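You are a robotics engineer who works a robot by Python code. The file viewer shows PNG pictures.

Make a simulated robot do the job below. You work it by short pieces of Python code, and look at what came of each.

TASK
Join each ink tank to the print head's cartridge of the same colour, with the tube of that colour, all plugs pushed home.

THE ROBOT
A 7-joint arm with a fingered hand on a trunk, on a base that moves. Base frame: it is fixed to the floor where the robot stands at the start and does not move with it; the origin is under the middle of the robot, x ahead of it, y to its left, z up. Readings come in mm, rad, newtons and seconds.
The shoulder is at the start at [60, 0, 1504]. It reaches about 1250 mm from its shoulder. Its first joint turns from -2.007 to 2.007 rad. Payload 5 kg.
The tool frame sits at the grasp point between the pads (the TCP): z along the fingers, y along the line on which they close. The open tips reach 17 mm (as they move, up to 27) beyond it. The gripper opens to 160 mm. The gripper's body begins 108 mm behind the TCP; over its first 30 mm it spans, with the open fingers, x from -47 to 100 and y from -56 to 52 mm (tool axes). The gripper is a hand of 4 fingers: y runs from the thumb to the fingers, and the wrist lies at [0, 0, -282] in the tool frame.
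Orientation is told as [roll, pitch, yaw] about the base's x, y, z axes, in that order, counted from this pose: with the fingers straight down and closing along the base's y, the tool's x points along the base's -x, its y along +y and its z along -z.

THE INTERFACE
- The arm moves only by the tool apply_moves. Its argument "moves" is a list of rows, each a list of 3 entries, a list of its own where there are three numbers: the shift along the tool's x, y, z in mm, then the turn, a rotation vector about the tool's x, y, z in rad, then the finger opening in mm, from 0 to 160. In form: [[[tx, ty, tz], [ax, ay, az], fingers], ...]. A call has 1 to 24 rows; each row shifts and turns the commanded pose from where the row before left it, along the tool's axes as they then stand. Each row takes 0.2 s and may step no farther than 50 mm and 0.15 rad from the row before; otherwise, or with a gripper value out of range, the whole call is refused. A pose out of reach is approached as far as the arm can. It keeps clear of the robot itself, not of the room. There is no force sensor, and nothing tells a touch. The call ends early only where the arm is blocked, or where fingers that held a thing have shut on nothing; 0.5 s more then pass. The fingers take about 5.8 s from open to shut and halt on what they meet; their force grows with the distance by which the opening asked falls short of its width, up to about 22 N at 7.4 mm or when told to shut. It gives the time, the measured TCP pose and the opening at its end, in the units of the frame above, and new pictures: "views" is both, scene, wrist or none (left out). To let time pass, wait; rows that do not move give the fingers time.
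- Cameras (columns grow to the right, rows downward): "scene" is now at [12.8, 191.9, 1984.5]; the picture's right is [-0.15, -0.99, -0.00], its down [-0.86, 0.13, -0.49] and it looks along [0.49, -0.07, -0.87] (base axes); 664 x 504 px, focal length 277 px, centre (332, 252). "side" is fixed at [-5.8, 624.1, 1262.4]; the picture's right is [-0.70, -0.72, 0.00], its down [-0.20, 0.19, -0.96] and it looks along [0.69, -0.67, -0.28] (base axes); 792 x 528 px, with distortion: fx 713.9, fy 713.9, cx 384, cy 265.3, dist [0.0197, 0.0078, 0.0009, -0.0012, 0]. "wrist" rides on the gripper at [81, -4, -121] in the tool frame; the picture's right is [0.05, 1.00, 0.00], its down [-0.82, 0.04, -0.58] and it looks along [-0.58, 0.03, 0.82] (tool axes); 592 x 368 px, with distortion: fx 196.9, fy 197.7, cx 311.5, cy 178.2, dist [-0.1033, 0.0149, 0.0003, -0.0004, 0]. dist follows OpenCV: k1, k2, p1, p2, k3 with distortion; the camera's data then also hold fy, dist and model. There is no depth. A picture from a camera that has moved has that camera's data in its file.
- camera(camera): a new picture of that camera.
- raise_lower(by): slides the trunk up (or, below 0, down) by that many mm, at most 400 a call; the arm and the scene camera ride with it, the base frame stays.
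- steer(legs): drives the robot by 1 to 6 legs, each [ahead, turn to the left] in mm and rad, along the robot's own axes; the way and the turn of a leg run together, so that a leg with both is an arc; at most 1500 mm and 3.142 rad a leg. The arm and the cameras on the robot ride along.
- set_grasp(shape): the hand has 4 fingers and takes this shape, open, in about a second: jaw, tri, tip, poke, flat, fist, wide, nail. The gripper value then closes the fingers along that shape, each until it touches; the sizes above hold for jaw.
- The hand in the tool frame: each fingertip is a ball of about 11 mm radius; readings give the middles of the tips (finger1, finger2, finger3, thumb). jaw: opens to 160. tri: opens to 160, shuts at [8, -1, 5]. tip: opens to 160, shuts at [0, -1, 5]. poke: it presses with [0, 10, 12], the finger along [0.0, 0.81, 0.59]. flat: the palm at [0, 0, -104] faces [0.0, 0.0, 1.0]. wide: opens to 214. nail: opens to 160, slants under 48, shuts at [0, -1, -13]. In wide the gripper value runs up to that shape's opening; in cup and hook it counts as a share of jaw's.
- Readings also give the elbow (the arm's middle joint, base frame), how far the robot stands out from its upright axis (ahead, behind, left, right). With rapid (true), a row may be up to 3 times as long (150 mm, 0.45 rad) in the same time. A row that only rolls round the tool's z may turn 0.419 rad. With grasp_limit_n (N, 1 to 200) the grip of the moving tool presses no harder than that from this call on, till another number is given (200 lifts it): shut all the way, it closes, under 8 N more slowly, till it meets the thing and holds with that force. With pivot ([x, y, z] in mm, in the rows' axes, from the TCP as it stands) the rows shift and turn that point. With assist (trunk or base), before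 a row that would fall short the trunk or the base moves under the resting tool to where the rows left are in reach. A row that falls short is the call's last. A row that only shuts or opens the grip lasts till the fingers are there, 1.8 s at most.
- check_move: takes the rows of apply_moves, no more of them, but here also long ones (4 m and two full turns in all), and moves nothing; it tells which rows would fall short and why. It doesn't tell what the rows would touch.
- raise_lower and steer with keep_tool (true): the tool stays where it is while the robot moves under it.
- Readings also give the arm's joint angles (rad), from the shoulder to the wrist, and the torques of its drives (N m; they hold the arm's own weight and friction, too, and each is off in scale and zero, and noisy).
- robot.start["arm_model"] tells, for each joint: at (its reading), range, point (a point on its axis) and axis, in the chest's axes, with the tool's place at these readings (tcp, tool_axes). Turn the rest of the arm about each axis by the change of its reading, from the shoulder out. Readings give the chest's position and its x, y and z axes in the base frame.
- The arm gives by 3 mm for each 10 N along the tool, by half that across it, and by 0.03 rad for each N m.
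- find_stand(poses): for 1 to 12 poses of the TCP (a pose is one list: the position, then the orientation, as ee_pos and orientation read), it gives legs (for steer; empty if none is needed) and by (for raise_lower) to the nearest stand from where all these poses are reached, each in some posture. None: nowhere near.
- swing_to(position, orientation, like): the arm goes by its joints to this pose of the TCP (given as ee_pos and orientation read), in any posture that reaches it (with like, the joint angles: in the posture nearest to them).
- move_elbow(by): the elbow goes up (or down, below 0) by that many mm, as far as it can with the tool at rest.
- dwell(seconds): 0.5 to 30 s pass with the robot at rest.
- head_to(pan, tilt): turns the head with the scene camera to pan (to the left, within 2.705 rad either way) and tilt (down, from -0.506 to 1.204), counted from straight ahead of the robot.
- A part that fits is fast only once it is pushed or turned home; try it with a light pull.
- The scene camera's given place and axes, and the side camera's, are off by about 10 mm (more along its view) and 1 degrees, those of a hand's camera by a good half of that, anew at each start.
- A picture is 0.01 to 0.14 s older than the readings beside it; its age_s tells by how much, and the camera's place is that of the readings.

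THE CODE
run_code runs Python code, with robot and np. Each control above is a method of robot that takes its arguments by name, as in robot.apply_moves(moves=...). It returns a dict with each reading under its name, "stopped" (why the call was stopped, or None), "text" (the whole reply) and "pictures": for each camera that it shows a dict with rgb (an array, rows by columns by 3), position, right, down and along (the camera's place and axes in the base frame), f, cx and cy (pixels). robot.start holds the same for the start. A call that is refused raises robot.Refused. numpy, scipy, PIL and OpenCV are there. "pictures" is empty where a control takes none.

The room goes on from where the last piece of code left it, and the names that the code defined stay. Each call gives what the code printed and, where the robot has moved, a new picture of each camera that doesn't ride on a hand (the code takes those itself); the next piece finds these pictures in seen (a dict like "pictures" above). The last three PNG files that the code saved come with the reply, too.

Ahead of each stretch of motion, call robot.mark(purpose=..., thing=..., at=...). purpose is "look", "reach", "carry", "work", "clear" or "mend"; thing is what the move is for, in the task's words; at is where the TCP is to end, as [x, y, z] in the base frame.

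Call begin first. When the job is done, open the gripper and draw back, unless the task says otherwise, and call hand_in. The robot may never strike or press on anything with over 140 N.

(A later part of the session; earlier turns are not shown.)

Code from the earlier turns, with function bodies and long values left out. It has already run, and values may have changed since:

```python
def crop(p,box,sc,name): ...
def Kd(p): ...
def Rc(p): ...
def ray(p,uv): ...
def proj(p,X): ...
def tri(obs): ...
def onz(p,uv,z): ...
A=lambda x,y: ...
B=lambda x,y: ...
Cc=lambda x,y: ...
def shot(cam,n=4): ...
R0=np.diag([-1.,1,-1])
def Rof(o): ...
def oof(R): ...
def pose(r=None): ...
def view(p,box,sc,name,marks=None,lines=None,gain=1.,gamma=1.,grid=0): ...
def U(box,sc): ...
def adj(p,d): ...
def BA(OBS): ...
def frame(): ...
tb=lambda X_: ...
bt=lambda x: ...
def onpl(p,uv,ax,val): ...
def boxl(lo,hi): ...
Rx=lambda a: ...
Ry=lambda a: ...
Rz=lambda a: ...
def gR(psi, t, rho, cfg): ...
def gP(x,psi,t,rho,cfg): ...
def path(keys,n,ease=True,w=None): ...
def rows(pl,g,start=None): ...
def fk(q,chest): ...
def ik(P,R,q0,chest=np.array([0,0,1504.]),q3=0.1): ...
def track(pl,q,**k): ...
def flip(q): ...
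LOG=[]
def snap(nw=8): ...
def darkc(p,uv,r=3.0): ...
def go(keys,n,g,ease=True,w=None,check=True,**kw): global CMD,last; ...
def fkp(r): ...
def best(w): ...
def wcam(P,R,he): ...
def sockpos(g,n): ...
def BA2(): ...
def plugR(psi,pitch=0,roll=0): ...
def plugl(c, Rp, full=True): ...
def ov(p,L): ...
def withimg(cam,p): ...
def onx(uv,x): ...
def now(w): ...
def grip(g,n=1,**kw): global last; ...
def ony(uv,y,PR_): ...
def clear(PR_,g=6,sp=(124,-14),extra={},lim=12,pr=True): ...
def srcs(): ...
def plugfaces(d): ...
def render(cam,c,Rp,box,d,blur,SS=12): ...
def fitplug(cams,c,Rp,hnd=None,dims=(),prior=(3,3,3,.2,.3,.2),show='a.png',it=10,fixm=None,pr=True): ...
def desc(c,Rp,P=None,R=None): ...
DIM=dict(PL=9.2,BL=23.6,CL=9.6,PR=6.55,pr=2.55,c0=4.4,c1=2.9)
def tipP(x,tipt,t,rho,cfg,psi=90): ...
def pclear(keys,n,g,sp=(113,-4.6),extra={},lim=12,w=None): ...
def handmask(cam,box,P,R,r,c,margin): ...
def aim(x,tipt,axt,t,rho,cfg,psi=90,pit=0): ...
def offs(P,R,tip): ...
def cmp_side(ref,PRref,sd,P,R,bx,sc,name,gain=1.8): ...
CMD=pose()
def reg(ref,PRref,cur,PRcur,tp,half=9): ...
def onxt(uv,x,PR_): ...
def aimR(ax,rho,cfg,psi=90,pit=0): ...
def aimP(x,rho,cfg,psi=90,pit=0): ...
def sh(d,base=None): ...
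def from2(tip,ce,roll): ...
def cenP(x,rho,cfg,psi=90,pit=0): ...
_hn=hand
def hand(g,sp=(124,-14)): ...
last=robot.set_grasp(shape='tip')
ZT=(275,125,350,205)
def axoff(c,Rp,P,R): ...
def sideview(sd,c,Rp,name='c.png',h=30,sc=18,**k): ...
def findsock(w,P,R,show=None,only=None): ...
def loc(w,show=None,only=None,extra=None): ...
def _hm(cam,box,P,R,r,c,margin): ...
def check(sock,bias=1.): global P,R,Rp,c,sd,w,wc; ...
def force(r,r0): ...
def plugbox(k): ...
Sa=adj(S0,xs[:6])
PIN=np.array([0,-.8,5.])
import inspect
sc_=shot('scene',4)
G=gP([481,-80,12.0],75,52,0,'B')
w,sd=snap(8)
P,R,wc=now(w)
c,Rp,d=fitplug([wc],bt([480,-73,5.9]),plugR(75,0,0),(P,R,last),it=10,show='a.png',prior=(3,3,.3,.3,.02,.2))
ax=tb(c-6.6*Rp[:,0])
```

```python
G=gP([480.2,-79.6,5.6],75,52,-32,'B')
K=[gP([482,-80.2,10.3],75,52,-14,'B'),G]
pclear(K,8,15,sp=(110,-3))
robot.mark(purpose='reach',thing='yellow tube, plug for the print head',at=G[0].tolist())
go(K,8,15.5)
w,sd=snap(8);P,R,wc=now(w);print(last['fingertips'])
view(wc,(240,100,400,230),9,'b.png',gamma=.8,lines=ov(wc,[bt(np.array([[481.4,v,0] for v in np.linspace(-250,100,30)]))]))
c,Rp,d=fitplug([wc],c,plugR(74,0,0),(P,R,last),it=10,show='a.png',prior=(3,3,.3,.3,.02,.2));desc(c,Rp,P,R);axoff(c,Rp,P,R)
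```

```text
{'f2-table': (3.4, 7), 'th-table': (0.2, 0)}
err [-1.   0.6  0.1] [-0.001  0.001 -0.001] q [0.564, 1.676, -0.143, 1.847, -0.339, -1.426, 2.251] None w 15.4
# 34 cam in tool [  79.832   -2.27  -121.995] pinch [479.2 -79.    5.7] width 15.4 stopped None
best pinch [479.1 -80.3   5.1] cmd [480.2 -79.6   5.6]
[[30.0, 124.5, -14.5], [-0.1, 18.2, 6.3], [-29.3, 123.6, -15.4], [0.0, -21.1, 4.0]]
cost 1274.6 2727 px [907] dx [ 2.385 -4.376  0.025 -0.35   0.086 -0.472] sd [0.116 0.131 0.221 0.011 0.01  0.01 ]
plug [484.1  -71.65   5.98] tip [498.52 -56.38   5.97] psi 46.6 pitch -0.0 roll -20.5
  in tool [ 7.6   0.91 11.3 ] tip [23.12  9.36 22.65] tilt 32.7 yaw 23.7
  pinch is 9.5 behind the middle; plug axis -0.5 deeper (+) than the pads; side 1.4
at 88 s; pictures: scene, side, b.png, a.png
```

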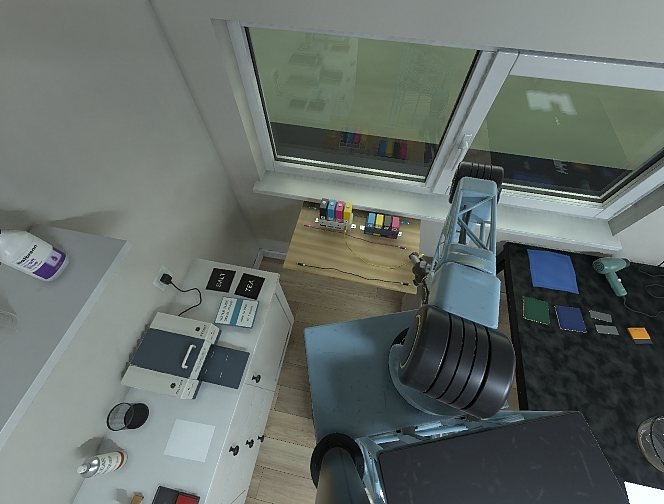

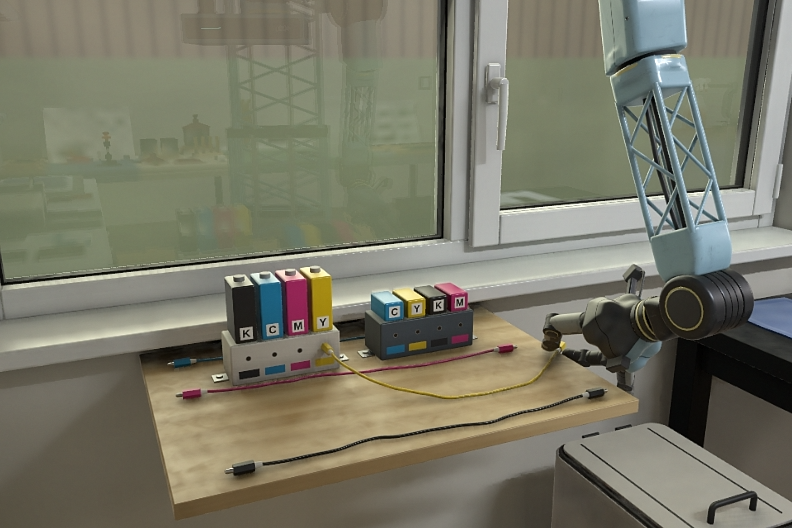

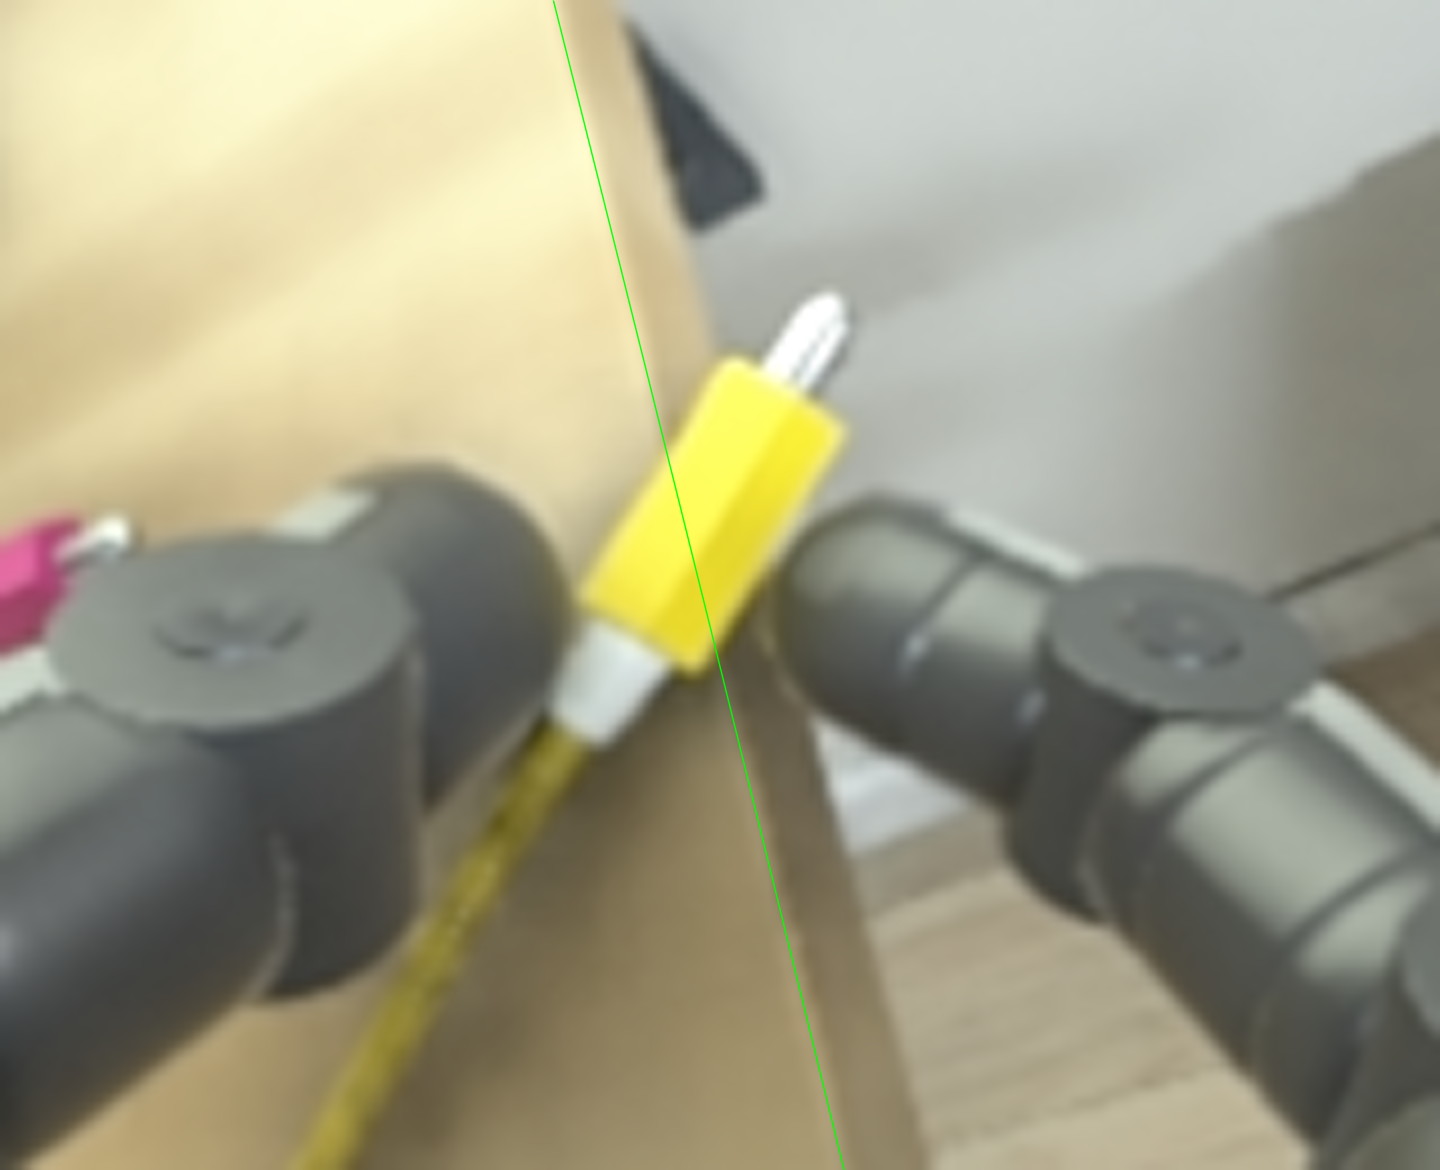

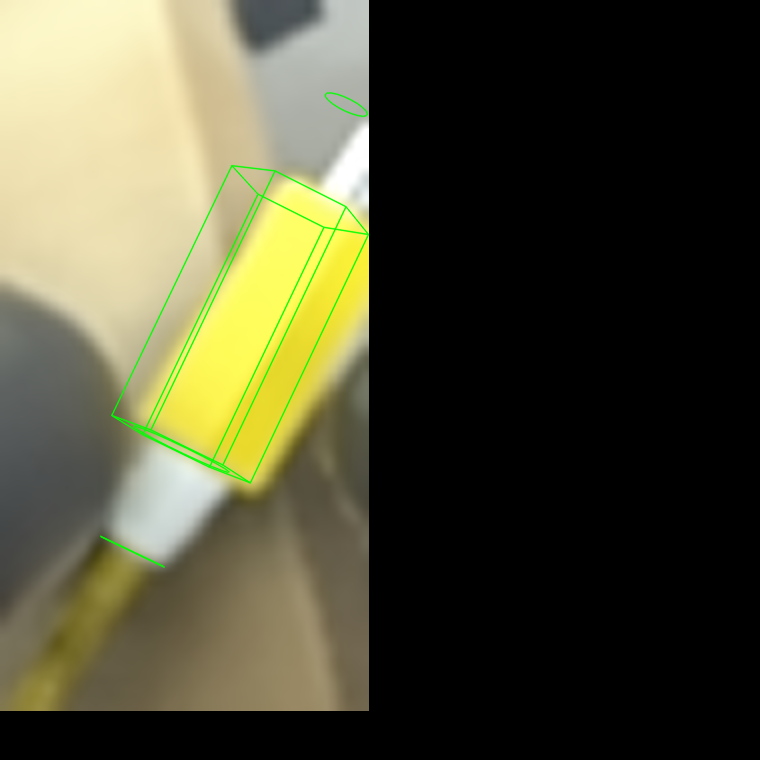

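```python
u=U((240,100),9)
tip=onpl(wc,u(835,298),2,5.5);ce=onpl(wc,u(577,725),2,5.9);print(tip,ce)
c,Rp=from2(bt(tip),bt(ce),0)
c,Rp,d=fitplug([wc],c,Rp,(P,R,last),it=10,show=None,prior=(3,3,1,.3,.1,.2));desc(c,Rp,P,R);axoff(c,Rp,P,R)
c,Rp,d=fitplug([wc],c,Rp,(P,R,last),it=10,show='a.png',prior=(3,3,1,.3,.1,.2));desc(c,Rp,P,R);axoff(c,Rp,P,R)
sideview(sd,c,Rp)
```

```text
[502.062 -59.574   5.5  ] [469.823 -86.714   5.9  ]
len 42.14381319727721
cost 1037.4 2829 px [941] dx [ 0.172  0.927 -2.412 -0.129 -0.04  -0.036] sd [0.042 0.124 0.168 0.009 0.007 0.005]
plug [485.46 -72.34   3.29] tip [501.96 -59.37   3.98] psi 38.2 pitch 1.9 roll -7.4
  in tool [ 6.22  3.6  11.98] tip [22.27 13.89 20.79] tilt 24.8 yaw 29.3
  pinch is 9.6 behind the middle; plug axis -3.0 deeper (+) than the pads; side 4.0
cost 1031.1 2829 px [941] dx [0. 0. 0. 0. 0. 0.] sd [0.037 0.138 0.144 0.009 0.007 0.007]
plug [485.46 -72.34   3.29] tip [501.96 -59.37   3.98] psi 38.2 pitch 1.9 roll -7.4
  in tool [ 6.22  3.6  11.98] tip [22.27 13.89 20.79] tilt 24.8 yaw 29.3
  pinch is 9.6 behind the middle; plug axis -3.0 deeper (+) than the pads; side 4.0
at 88 s; pictures: a.png, c.png
```

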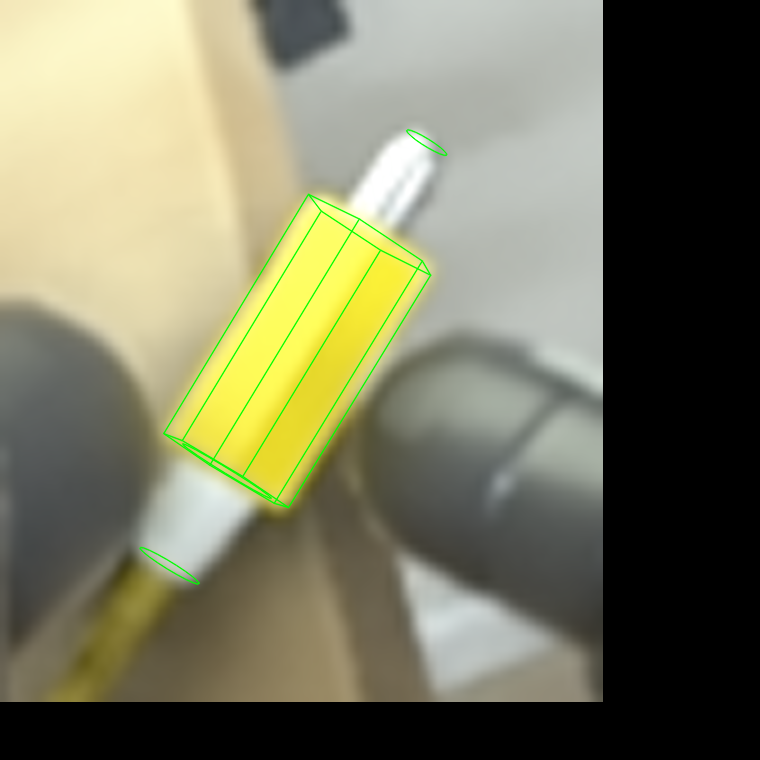

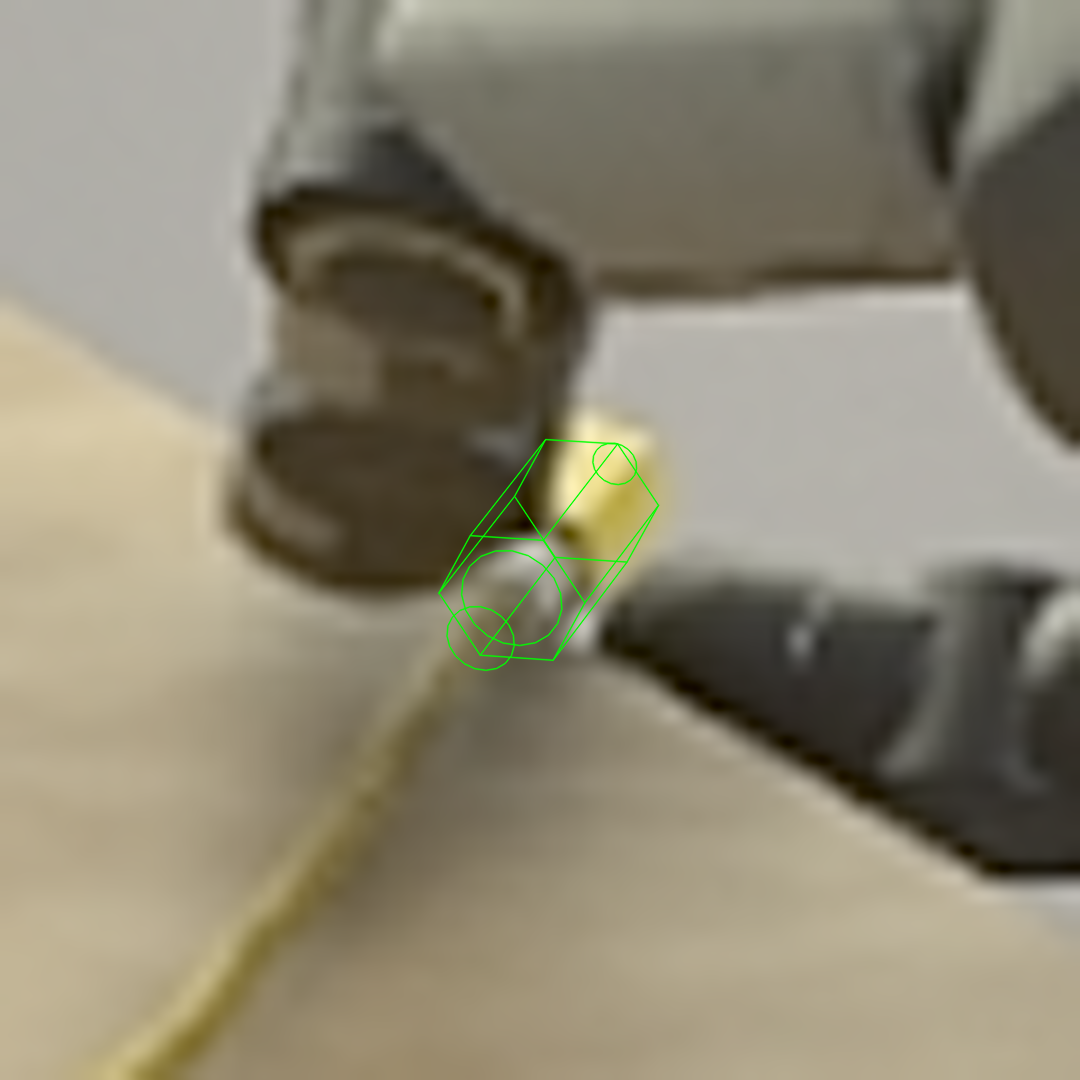

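```python
c,Rp=from2(bt(tip),bt(ce),0)
c,Rp,d=fitplug([wc],c,Rp,(P,R,last),it=10,show=None,prior=(3,3,.05,.3,.02,.2));desc(c,Rp,P,R);axoff(c,Rp,P,R)
ax=tb(c-5.8*Rp[:,0]);print(ax)
for ps,t in((54,58),(52,57),(50,56)):
    G=gP(ax,ps,t,-31,'B');a=G[1].T@Rp[:,0];print(ps,t,np.degrees(np.arctan2(a[2],a[0])),np.degrees(np.arcsin(a[1])),end=' ');clear(G,11,sp=(110,-3))
off=offs(P,R,PIN);print(off)
G=gP(ax+[1.3,.3,.2],52,57,-31,'B');pclear([G],6,15.5,sp=(124,-14))
robot.mark(purpose='reach',thing='yellow tube, plug for the print head',at=G[0].tolist())
go([G],6,15.5)
w,sd=snap(8);P,R,wc=now(w);print(last['fingertips'])
view(wc,(240,100,400,230),9,'b.png',gamma=.8,lines=ov(wc,[bt(np.array([[481.4,v,0] for v in np.linspace(-250,100,30)]))]))
c,Rp,d=fitplug([wc],c,Rp,(P,R,last),it=10,show='a.png',prior=(3,3,.05,.3,.02,.2));desc(c,Rp,P,R);axoff(c,Rp,P,R);sideview(sd,c,Rp)
```

```text
len 42.14381319727721
cost 1132.6 2835 px [943] dx [-0.246 -0.664 -0.056 -0.045  0.005 -0.005] sd [0.032 0.046 0.048 0.01  0.005 0.004]
plug [486.18 -73.81   5.65] tip [502.32 -60.37   5.35] psi 39.8 pitch -0.8 roll -2.6
  in tool [7.49 3.27 9.42] tip [22.9  13.68 19.19] tilt 27.7 yaw 29.7
  pinch is 9.4 behind the middle; plug axis 0.4 deeper (+) than the pads; side 3.7
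[481.725 -77.521   5.729]
54 58 51.27299405529481 12.580418058791631 {'f2-table': 1.5, 'th-table': 2.3, 'f3-table': -17.6, 'body-table': 5.7}
52 57 51.34154188892205 10.87610856968616 {'f2-table': 1.2, 'th-table': 2.3, 'f3-table': -17.5, 'body-table': 7.6}
50 56 51.39878636019487 9.168662426427952 {'f2-table': 0.9, 'th-table': 2.3, 'f3-table': -20.3, 'body-table': 9.4}
[1.091 0.686 0.506]
{'f2-table': (3.8, 0), 'th-table': (3.6, 1), 'f3-table': (-16.6, 5), 'body-table': (7.8, 5)}
err [ 9.6 -0.3  2.6] [ 0.024 -0.047 -0.054] q [0.574, 1.689, 0.045, 1.859, 0.089, -1.468, 2.152] None w 15.6
# 35 cam in tool [  80.635   -2.266 -122.454] pinch [492.4 -77.6   8.4] width 15.6 stopped None
best pinch [492.4 -78.8   7.9] cmd [483.  -77.2   5.9]
[[30.5, 125.1, -14.7], [0.0, 19.2, 6.5], [-31.0, 127.2, -17.2], [-0.8, -19.8, 5.0]]
cost 2182.7 1947 px [647] dx [-1.439 -0.258 -0.007 -0.23  -0.017 -0.14 ] sd [0.063 0.064 0.049 0.012 0.01  0.01 ]
plug [485.24 -74.93   5.67] tip [503.03 -63.79   6.19] psi 32.1 pitch 1.4 roll -15.7
  in tool [-5.37 -6.77  7.58] tip [ 9.19  0.21 21.02] tilt 39.8 yaw 19.4
  pinch is -4.6 behind the middle; plug axis -5.5 deeper (+) than the pads; side -7.5
at 89 s; pictures: scene, side, b.png, a.png, c.png
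```

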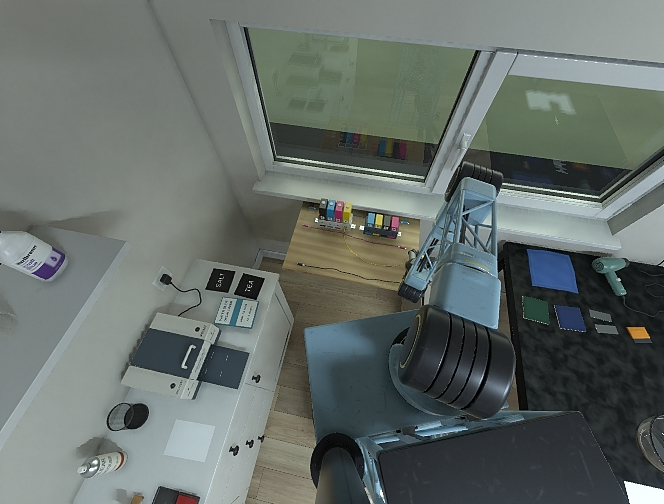

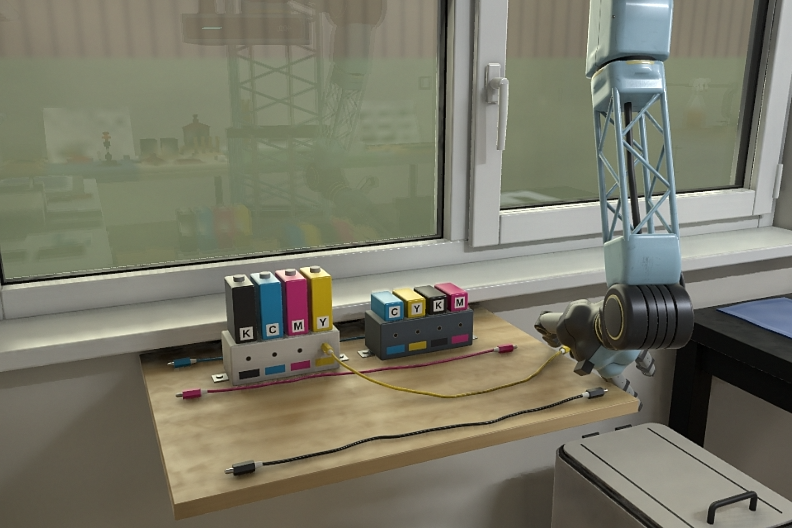

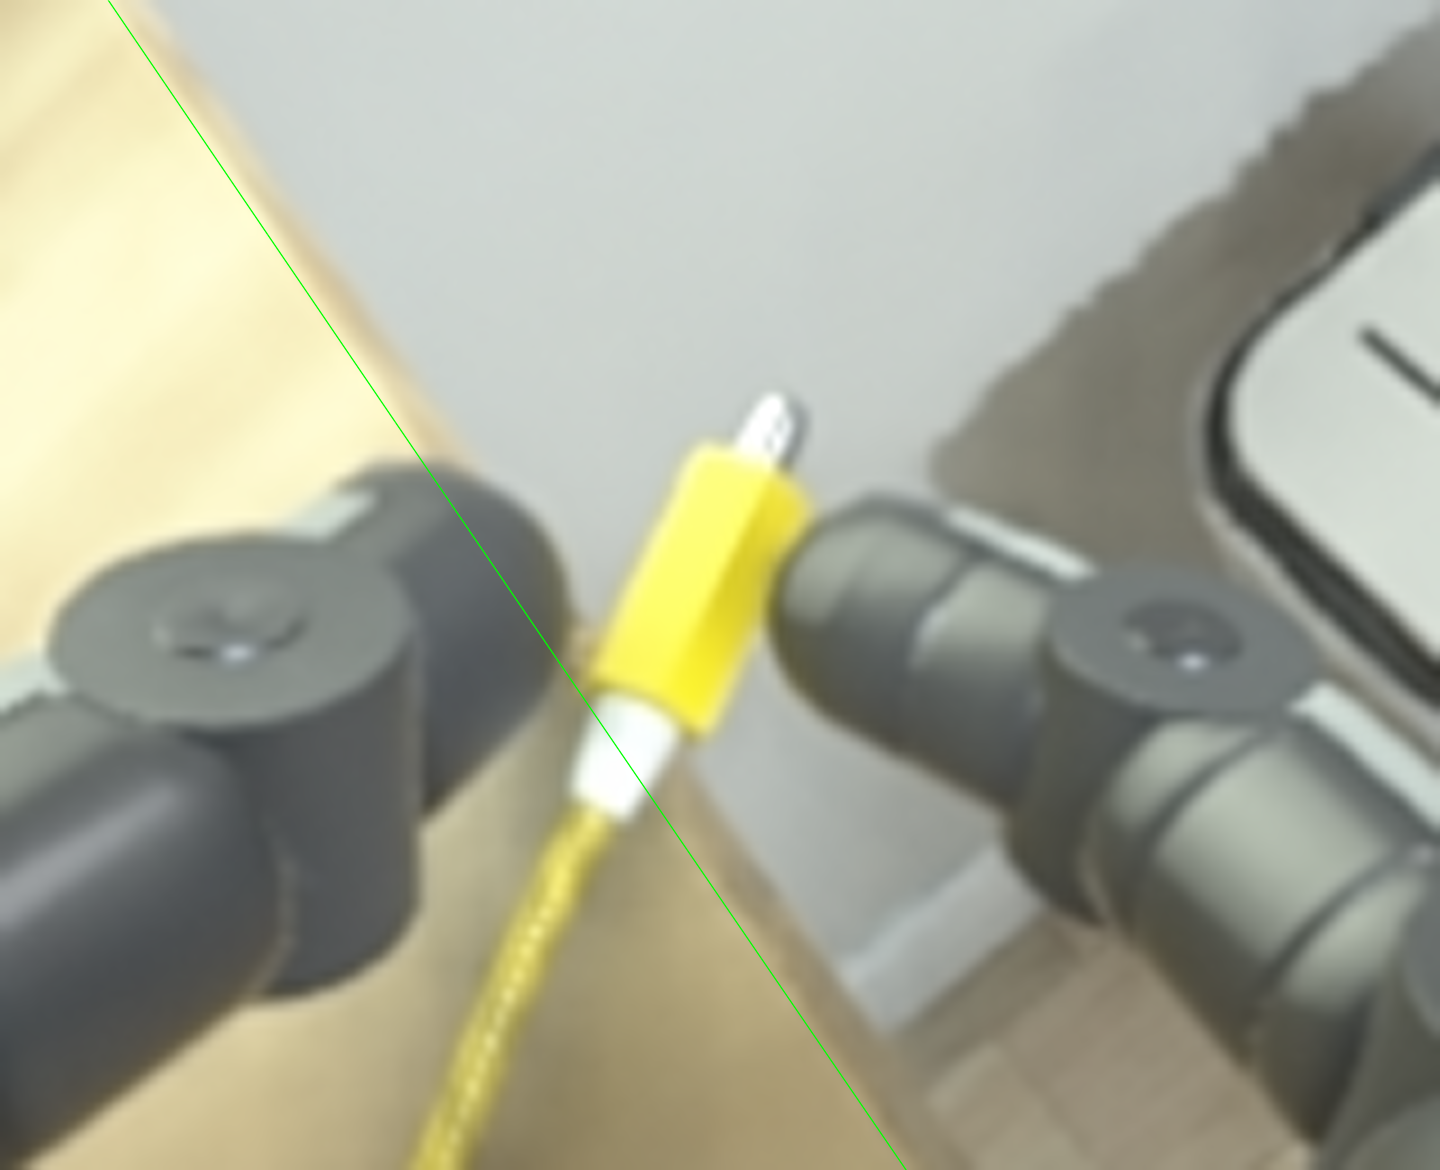

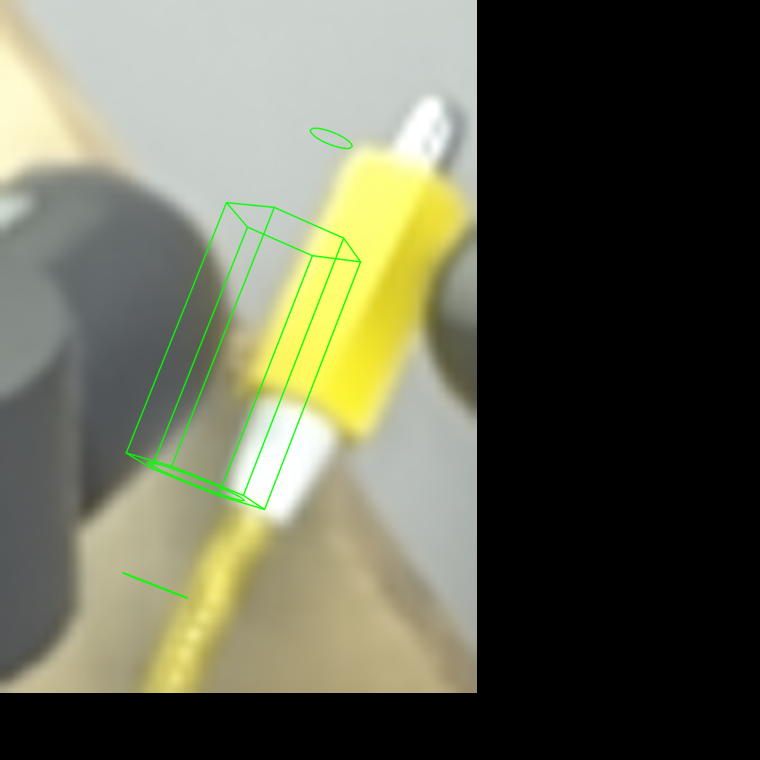

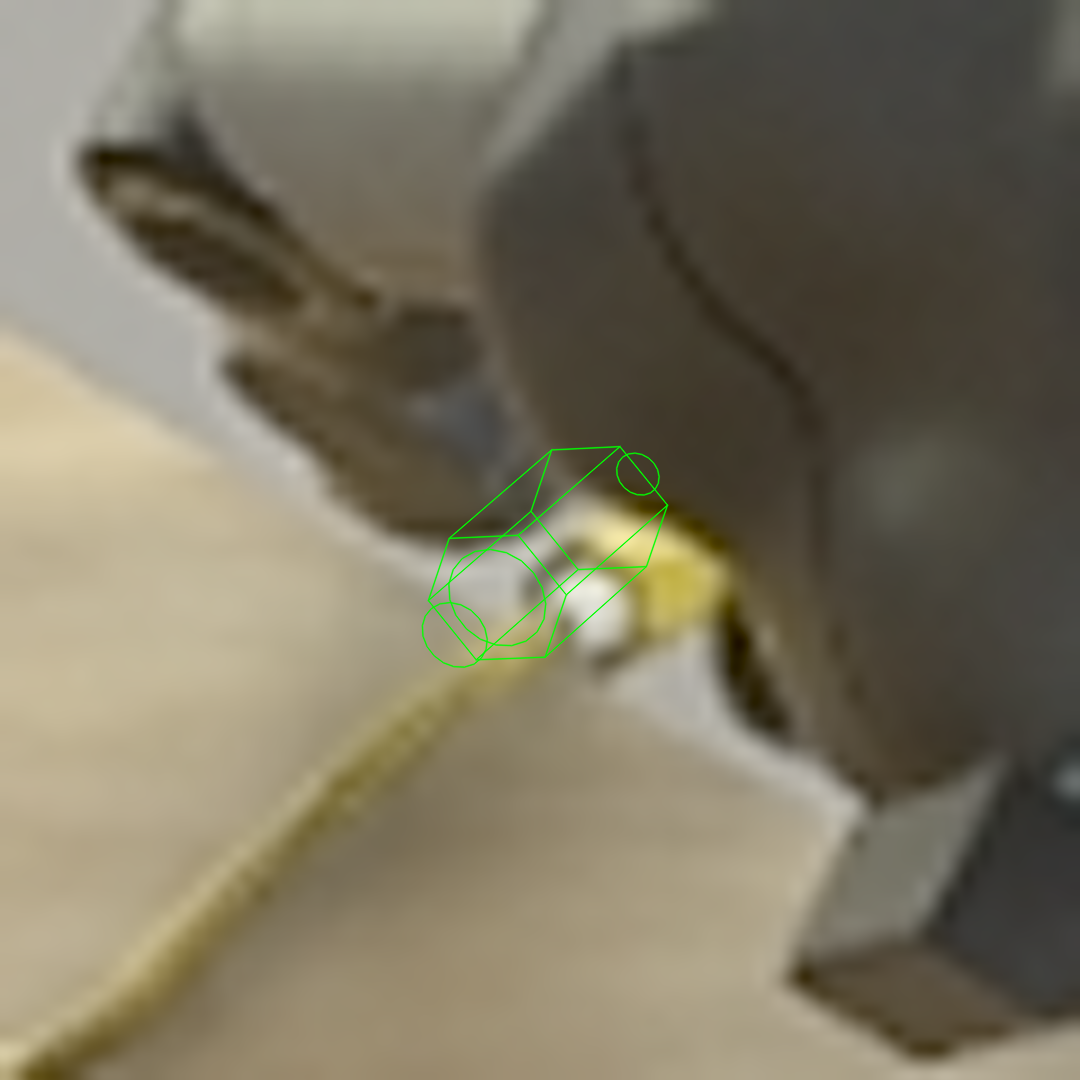

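```python
print(force(last,LOG[-2][0]['r']))
u=U((240,100),9)
us=sideview(sd,c,Rp)
ce=tri([(wc,u(625,757)),(Sa,us(597,615))]) if False else None
for z in (0,2,4,6): print(z,onpl(wc,u(782,398),2,z),onpl(wc,u(600,803),2,z))
res=[]
for z1,z2 in((0,4),(3,4),(-3,3)):
    c,Rp=from2(bt(onpl(wc,u(782,398),2,z1)),bt(onpl(wc,u(600,803),2,z2)),0)
    c,Rp,d=fitplug([wc],c,Rp,(P,R,last),it=10,show=None,prior=(3,3,2,.3,.2,.2));desc(c,Rp,P,R);axoff(c,Rp,P,R)
c,Rp,d=fitplug([wc],c,Rp,(P,R,last),it=10,show='a.png',prior=(3,3,2,.3,.2,.2));desc(c,Rp,P,R);axoff(c,Rp,P,R)
sideview(sd,c,Rp)
view(withimg(Sa,sd),(520,290,700,440),7,'b.png',gamma=.8);
```

```text
[-21.1  -4.4  -3.5]
0 [512.505 -64.051   0.   ] [477.297 -83.898   0.   ]
2 [512.47  -65.581   2.   ] [477.802 -85.123   2.   ]
4 [512.435 -67.11    4.   ] [478.307 -86.347   4.   ]
6 [512.4   -68.639   6.   ] [478.812 -87.572   6.   ]
len 41.01941212193802
cost 822.5 2493 px [829] dx [ 0.282  0.962 -1.732  0.238  0.014 -0.019] sd [0.106 0.139 0.203 0.01  0.006 0.004]
plug [494.97 -74.33   0.25] tip [512.65 -63.25  -2.14] psi 32.1 pitch -6.5 roll 13.5
  in tool [-2.81  2.56 13.14] tip [ 9.55 10.9  27.93] tilt 44.8 yaw 23.4
  pinch is 4.7 behind the middle; plug axis -7.3 deeper (+) than the pads; side 1.9
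len 39.585301592836316
cost 826.0 2493 px [829] dx [ 0.755  2.052 -3.445  0.228  0.094  0.021] sd [0.082 0.136 0.216 0.01  0.006 0.004]
plug [494.92 -74.24   0.04] tip [512.57 -63.13  -2.39] psi 32.2 pitch -6.6 roll 13.1
  in tool [-2.98  2.58 13.31] tip [ 9.35 10.9  28.13] tilt 44.9 yaw 23.4
  pinch is 4.8 behind the middle; plug axis -7.5 deeper (+) than the pads; side 1.9
len 42.44216088283371
cost 804.2 2472 px [822] dx [ 0.163  0.696 -1.381  0.25  -0.059 -0.057] sd [0.116 0.143 0.229 0.009 0.006 0.004]
plug [494.88 -73.19  -1.39] tip [512.78 -62.38  -3.29] psi 31.2 pitch -5.2 roll 13.8
  in tool [-3.79  2.73 14.87] tip [ 9.   11.12 29.25] tilt 43.2 yaw 23.6
  pinch is 5.2 behind the middle; plug axis -9.3 deeper (+) than the pads; side 2.0
cost 801.8 2469 px [821] dx [-0.022 -0.019  0.059  0.001  0.     0.001] sd [0.107 0.102 0.279 0.01  0.007 0.003]
plug [494.88 -73.23  -1.34] tip [512.77 -62.4   -3.24] psi 31.2 pitch -5.2 roll 13.9
  in tool [-3.76  2.72 14.81] tip [ 9.04 11.1  29.2 ] tilt 43.3 yaw 23.5
  pinch is 5.2 behind the middle; plug axis -9.3 deeper (+) than the pads; side 2.0
at 89 s; pictures: a.png, c.png, b.png
```

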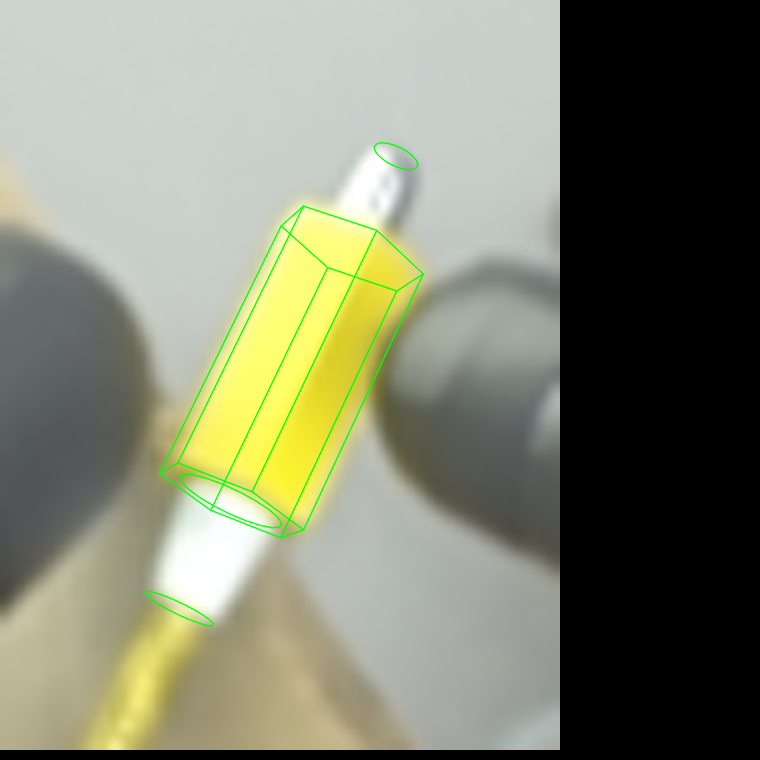

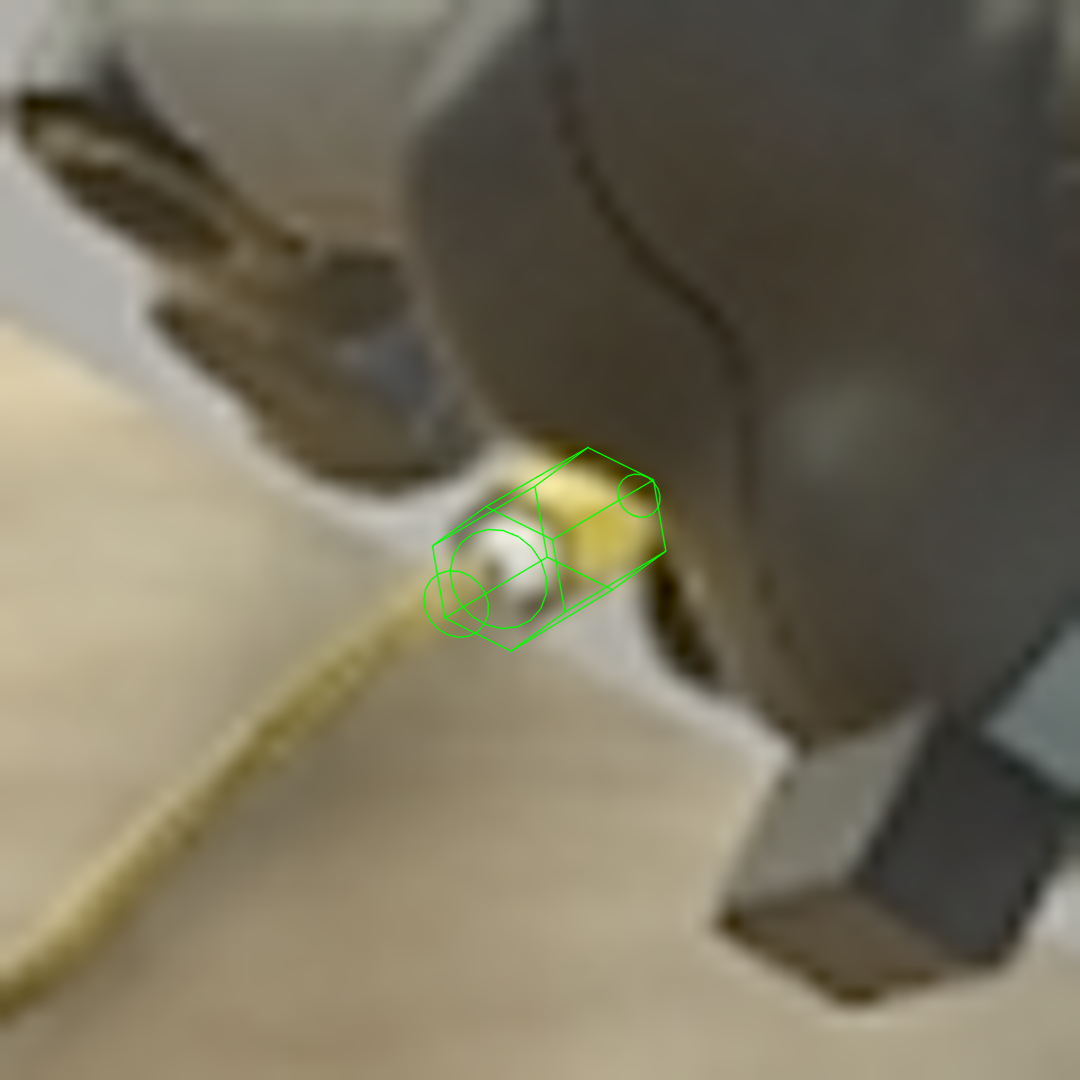

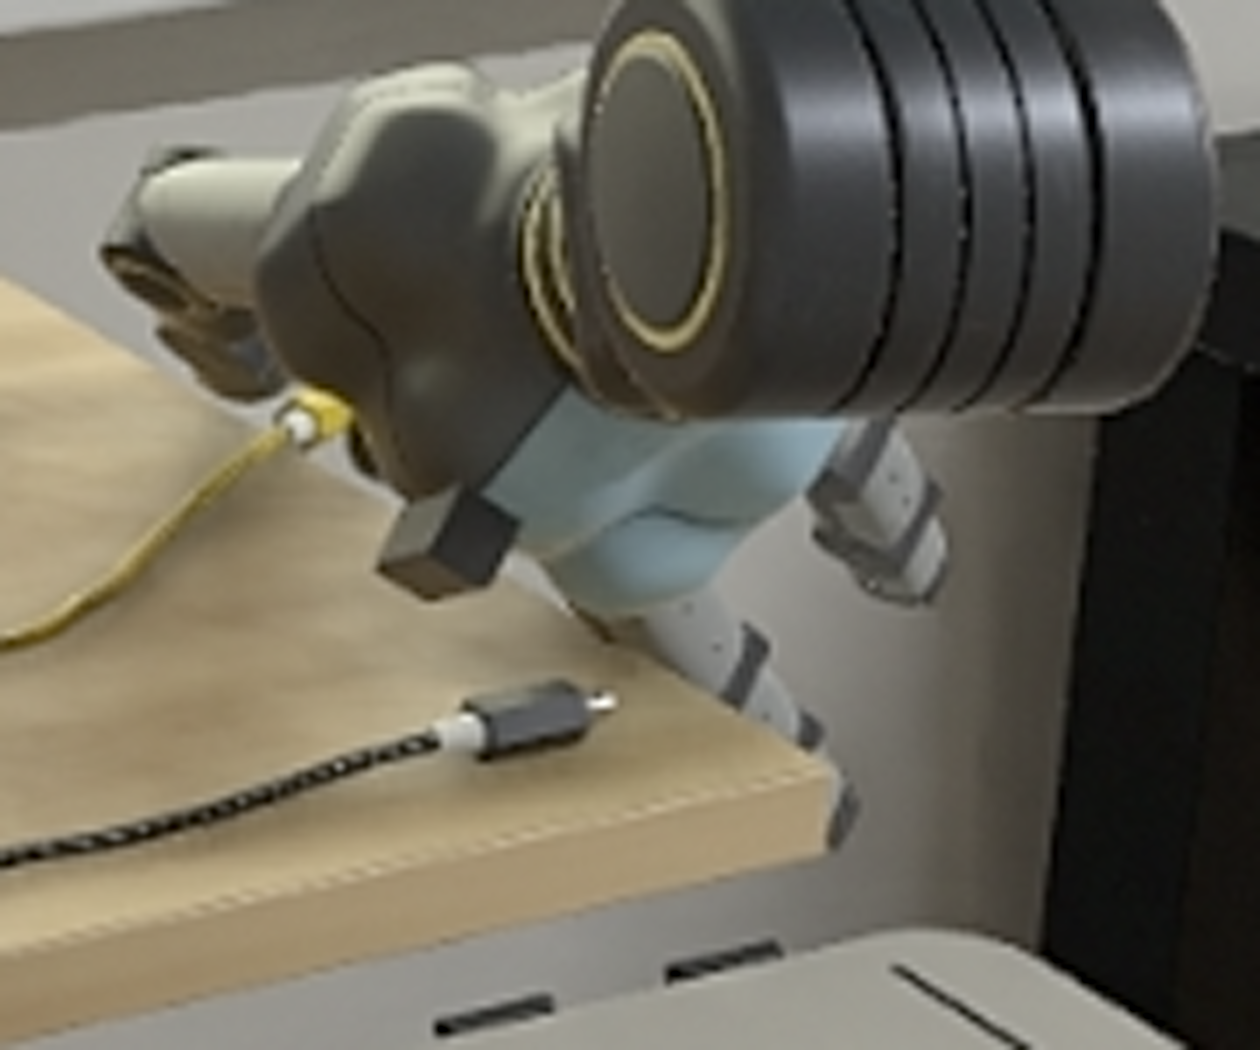

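```python
cY=bt([494.9,-74.6,0.7]);RY=plugR(32,-7.5,13)
ft=np.array(last['fingertips']);print(tb(P+ft@R.T));clear((P,R),15.5,sp=(126,-16))
for t in (25,30,35,40,45,50):
    for rho in (30,40,50,60):
        print(t,rho,end=' ');clear(gP([267.6,-16,39.7],90,t,rho,'B'),11,sp=(103,2),lim=8)
def inh(c,Rp,back,tilt,yaw,roll,cfg='B'):
    # hand about a plug: roll about its axis (as rho), yaw about its up, then tilt
    s=1 if cfg=='A' else -1
    Rr=Rp@Rx(s*roll)@Rz(yaw)@Ry(-tilt)@(np.eye(3) if cfg=='A' else Rz(180))@R0
    return c-back*Rp[:,0]-Rr@PIN,Rr
R00=plugR(32,-7.5,0)
for tilt in (25,35,45):
  for yaw in (0,10,20):
    for roll in (-35,-45,-55,-75,-100):
        print(tilt,yaw,roll,end=' ');clear(inh(cY,R00,5,tilt,yaw,roll),13,sp=(118,-8),lim=6)
```

```text
[[ 597.774 -150.822  -21.683]
 [ 507.111  -87.503   -2.564]
 [ 558.623 -168.249  -65.914]
 [ 478.222  -69.538   16.582]]
{'th-table': 5.1, 'f3-table': -3.8}
25 30 {'f2-headbase': 4.6, 'th-headbase': 3.4, 'f1-carts': -0.1}
25 40 {'f2-headbase': 4.6, 'th-headbase': 3.4}
25 50 {'cam-tanks': -8.3, 'f2-headbase': 4.6, 'th-headbase': 3.4}
25 60 {'cam-tanks': -8.3, 'f2-headbase': 4.6, 'th-headbase': 3.4, 'th-table': 6.5}
30 30 {'f2-headbase': 4.5, 'th-headbase': 3.5, 'f1-carts': 1.8}
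30 40 {'f2-headbase': 4.5, 'th-headbase': 3.5}
30 50 {'cam-tanks': 7.5, 'f2-headbase': 4.5, 'th-headbase': 3.5}
30 60 {'cam-tanks': 7.5, 'f2-headbase': 4.5, 'th-headbase': 3.5, 'th-table': 5.3}
35 30 {'f2-headbase': 4.4, 'th-headbase': 3.6, 'f1-carts': 3.6}
35 40 {'f2-headbase': 4.4, 'th-headbase': 3.6}
35 50 {'f2-headbase': 4.4, 'th-headbase': 3.6}
35 60 {'f2-headbase': 4.4, 'th-headbase': 3.6, 'th-table': 3.8}
40 30 {'f2-headbase': 4.4, 'th-headbase': 3.6, 'f1-carts': 5.3}
40 40 {'f2-headbase': 4.4, 'th-headbase': 3.6}
40 50 {'f2-headbase': 4.4, 'th-headbase': 3.6}
40 60 {'f2-headbase': 4.4, 'th-headbase': 3.6, 'th-table': 2.2}
45 30 {'f2-headbase': 4.3, 'th-headbase': 3.7, 'f1-carts': 6.8}
45 40 {'f2-headbase': 4.3, 'th-headbase': 3.7}
45 50 {'f2-headbase': 4.3, 'th-headbase': 3.7}
45 60 {'f2-headbase': 4.3, 'th-headbase': 3.7, 'th-table': 0.4}
50 30 {'f2-headbase': 4.2, 'th-headbase': 3.8}
50 40 {'f2-headbase': 4.2, 'th-headbase': 3.8}
50 50 {'f2-headbase': 4.2, 'th-headbase': 3.8}
50 60 {'f2-headbase': 4.2, 'th-headbase': 3.8, 'th-table': -1.5}
25 0 -35 {'f2-table': 5.0, 'th-table': -0.0, 'f3-table': -2.8}
25 0 -45 {'f2-table': 3.6, 'th-table': 2.6, 'f3-table': -8.1}
25 0 -55 {'f2-table': 2.0, 'th-table': 4.9, 'f3-table': -12.2}
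25 0 -75 {'f2-table': -1.4, 'f3-table': -19.1, 'body-table': -12.1}
25 0 -100 {'f2-table': -6.1, 'f3-table': 5.5, 'body-table': -23.7, 'box-table': -12.7, 'wrist-table': -9.4}
25 10 -35 {'th-table': -0.0}
25 10 -45 {'th-table': 2.4, 'f3-table': 2.9}
25 10 -55 {'f2-table': 4.6, 'th-table': 4.4, 'f3-table': -2.8}
25 10 -75 {'f2-table': 1.3, 'f3-table': -11.4, 'body-table': -13.6}
25 10 -100 {'f2-table': -2.8, 'body-table': -23.7, 'box-table': -13.1, 'wrist-table': -9.5}
25 20 -35 {'th-table': -0.1}
25 20 -45 {'th-table': 2.1}
25 20 -55 {'th-table': 3.9}
25 20 -75 {'f2-table': 3.8, 'f3-table': -2.2, 'body-table': -6.3, 'box-table': -10.8}
25 20 -100 {'f2-table': -0.1, 'th-table': 2.3, 'body-table': -25.7, 'wrist-table': -3.4}
35 0 -35 {'f2-table': 5.1, 'th-table': -0.1, 'f3-table': -12.8}
35 0 -45 {'f2-table': 3.7, 'th-table': 2.5, 'f3-table': -18.8}
35 0 -55 {'f2-table': 1.0, 'th-table': 4.8, 'f3-table': -23.0}
35 0 -75 {'f2-table': -8.1, 'f3-table': -22.0, 'body-table': -14.0}
35 0 -100 {'f2-table': -6.8, 'f3-table': 1.0, 'body-table': -19.1, 'box-table': -11.4, 'wrist-table': -39.0}
35 10 -35 {'th-table': -0.1, 'f3-table': -4.1}
35 10 -45 {'th-table': 2.3, 'f3-table': -12.5}
35 10 -55 {'f2-table': 4.8, 'th-table': 4.4, 'f3-table': -18.6, 'body-table': 3.4}
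35 10 -75 {'f2-table': -0.6, 'f3-table': -17.1, 'body-table': -25.2, 'box-table': 1.7, 'wrist-table': -3.0}
35 10 -100 {'f2-table': -3.5, 'th-table': 5.0, 'body-table': -21.6, 'box-table': -13.9, 'wrist-table': -28.4}
35 20 -35 {'th-table': -0.2, 'f3-table': 5.6}
35 20 -45 {'th-table': 2.0, 'f3-table': -3.7}
35 20 -55 {'th-table': 3.8, 'f3-table': -11.8, 'body-table': -10.2}
35 20 -75 {'f2-table': 4.0, 'f3-table': -2.7, 'body-table': -17.7, 'box-table': -11.0, 'wrist-table': -16.9}
35 20 -100 {'f2-table': -0.1, 'th-table': -7.2, 'body-table': -25.0, 'box-table': 5.7, 'wrist-table': -12.3}
45 0 -35 {'f2-table': 0.4, 'th-table': -0.2, 'f3-table': -20.3}
45 0 -45 {'f2-table': -5.5, 'th-table': 2.4, 'f3-table': -20.7}
45 0 -55 {'f2-table': -11.8, 'th-table': 4.7, 'f3-table': -23.1}
45 0 -75 {'f2-table': -22.8, 'f1-table': 1.2, 'f3-table': -23.0, 'body-table': -17.0}
45 0 -100 {'f2-table': -7.6, 'f3-table': -3.4, 'body-table': -14.9, 'box-table': -5.0, 'wrist-table': -41.0}
45 10 -35 {'th-table': -0.2, 'f3-table': -15.1}
45 10 -45 {'f2-table': 0.5, 'th-table': 2.2, 'f3-table': -22.4}
45 10 -55 {'f2-table': -7.8, 'th-table': 4.3, 'f3-table': -22.5, 'body-table': -7.3}
45 10 -75 {'f2-table': -11.8, 'f3-table': -12.3, 'body-table': -25.4, 'box-table': -4.7, 'wrist-table': -8.9}
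45 10 -100 {'f2-table': -4.2, 'body-table': -20.4, 'box-table': -12.0, 'wrist-table': -30.7}
45 20 -35 {'th-table': -0.3, 'f3-table': -10.4}
45 20 -45 {'th-table': 1.9, 'f3-table': -19.7, 'body-table': -5.9}
45 20 -55 {'f2-table': -1.8, 'th-table': 3.8, 'f3-table': -23.3, 'body-table': -22.8, 'box-table': -2.6}
45 20 -75 {'f2-table': 1.2, 'f3-table': 4.0, 'body-table': -21.2, 'box-table': -8.6, 'wrist-table': -29.1}
45 20 -100 {'f2-table': -0.8, 'th-table': -8.2, 'body-table': -25.3, 'box-table': 4.1, 'wrist-table': -10.8}
at 89 s; pictures: none, as the robot has not moved
```

```python
def sgo(keys,n,g,sp=((124,-14),),allow={},extra={},mn=1.0,w=None,gc=None,skip=0,**kw):
    m={};pl=path([CMD]+list(keys),n*2,w=w)
    gs=np.repeat(g,2) if np.ndim(g) else [g]*len(pl)
    for i,(p,gg) in enumerate(zip(pl,gs)):
        if i<2*skip: continue
        for s_ in sp:
            for k,v in clear(p,gc or gg,s_,extra,10,False).items():
                if v<m.get(k,(99,))[0]: m[k]=(v,i//2)
    print(m)
    bad={k:v for k,v in m.items() if v[0]<allow.get(k,mn)}
    if bad: raise Exception('clearance %s'%bad)
    return go(keys,n,g,w=w,**kw)
SQ=((110,-3),(94,4))
T=inh(cY,R00,4.5,31,19,-42);clear(T,15.5);clear(T,11,sp=(100,2));print(tb(T[0]+T[1]@PIN))
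T=sh([1.1,.6,.4],T)
robot.mark(purpose='mend',thing='yellow tube, plug for the print head',at=T[0].tolist())
sgo([sh([1.1,.6,.4],(P,R)),T],8,15.5,w=[1,2.2],skip=5,allow={'f3-table':0})
w,sd=snap(8);P,R,wc=now(w);print(last['fingertips'],force(last,LOG[-3][0]['r']))
view(wc,(240,100,400,230),9,'b.png',gamma=.8,lines=ov(wc,[bt(np.array([[481.4,v,0] for v in np.linspace(-250,100,30)]))]+plugl(cY,RY)))
sideview(sd,cY,RY)
```

```text
{'f2-table': 9.9, 'th-table': 2.2, 'f3-table': 5.7}
{'f2-table': 8.6, 'th-table': 0.7, 'f3-table': 3.6}
[491.116 -76.964   1.287]
{'th-table': (2.6, 7), 'f3-table': (3.8, 5)}
err [-1.6  0.1 -0.5] [-0.003  0.006 -0.001] q [0.698, 1.63, -0.003, 1.869, -0.293, -1.292, 2.416] None w 15.6
# 36 cam in tool [  79.938   -5.857 -122.114] pinch [490.6 -76.2   1.2] width 15.6 stopped None
best pinch [489.7 -76.3   2. ] cmd [492.2 -76.4   1.7]
[[30.5, 125.1, -14.7], [0.0, 19.2, 6.5], [-30.5, 122.9, -13.1], [-0.8, -19.8, 5.0]] [-1.9  1.3  0.5]
at 91 s; pictures: scene, side, b.png, c.png
```

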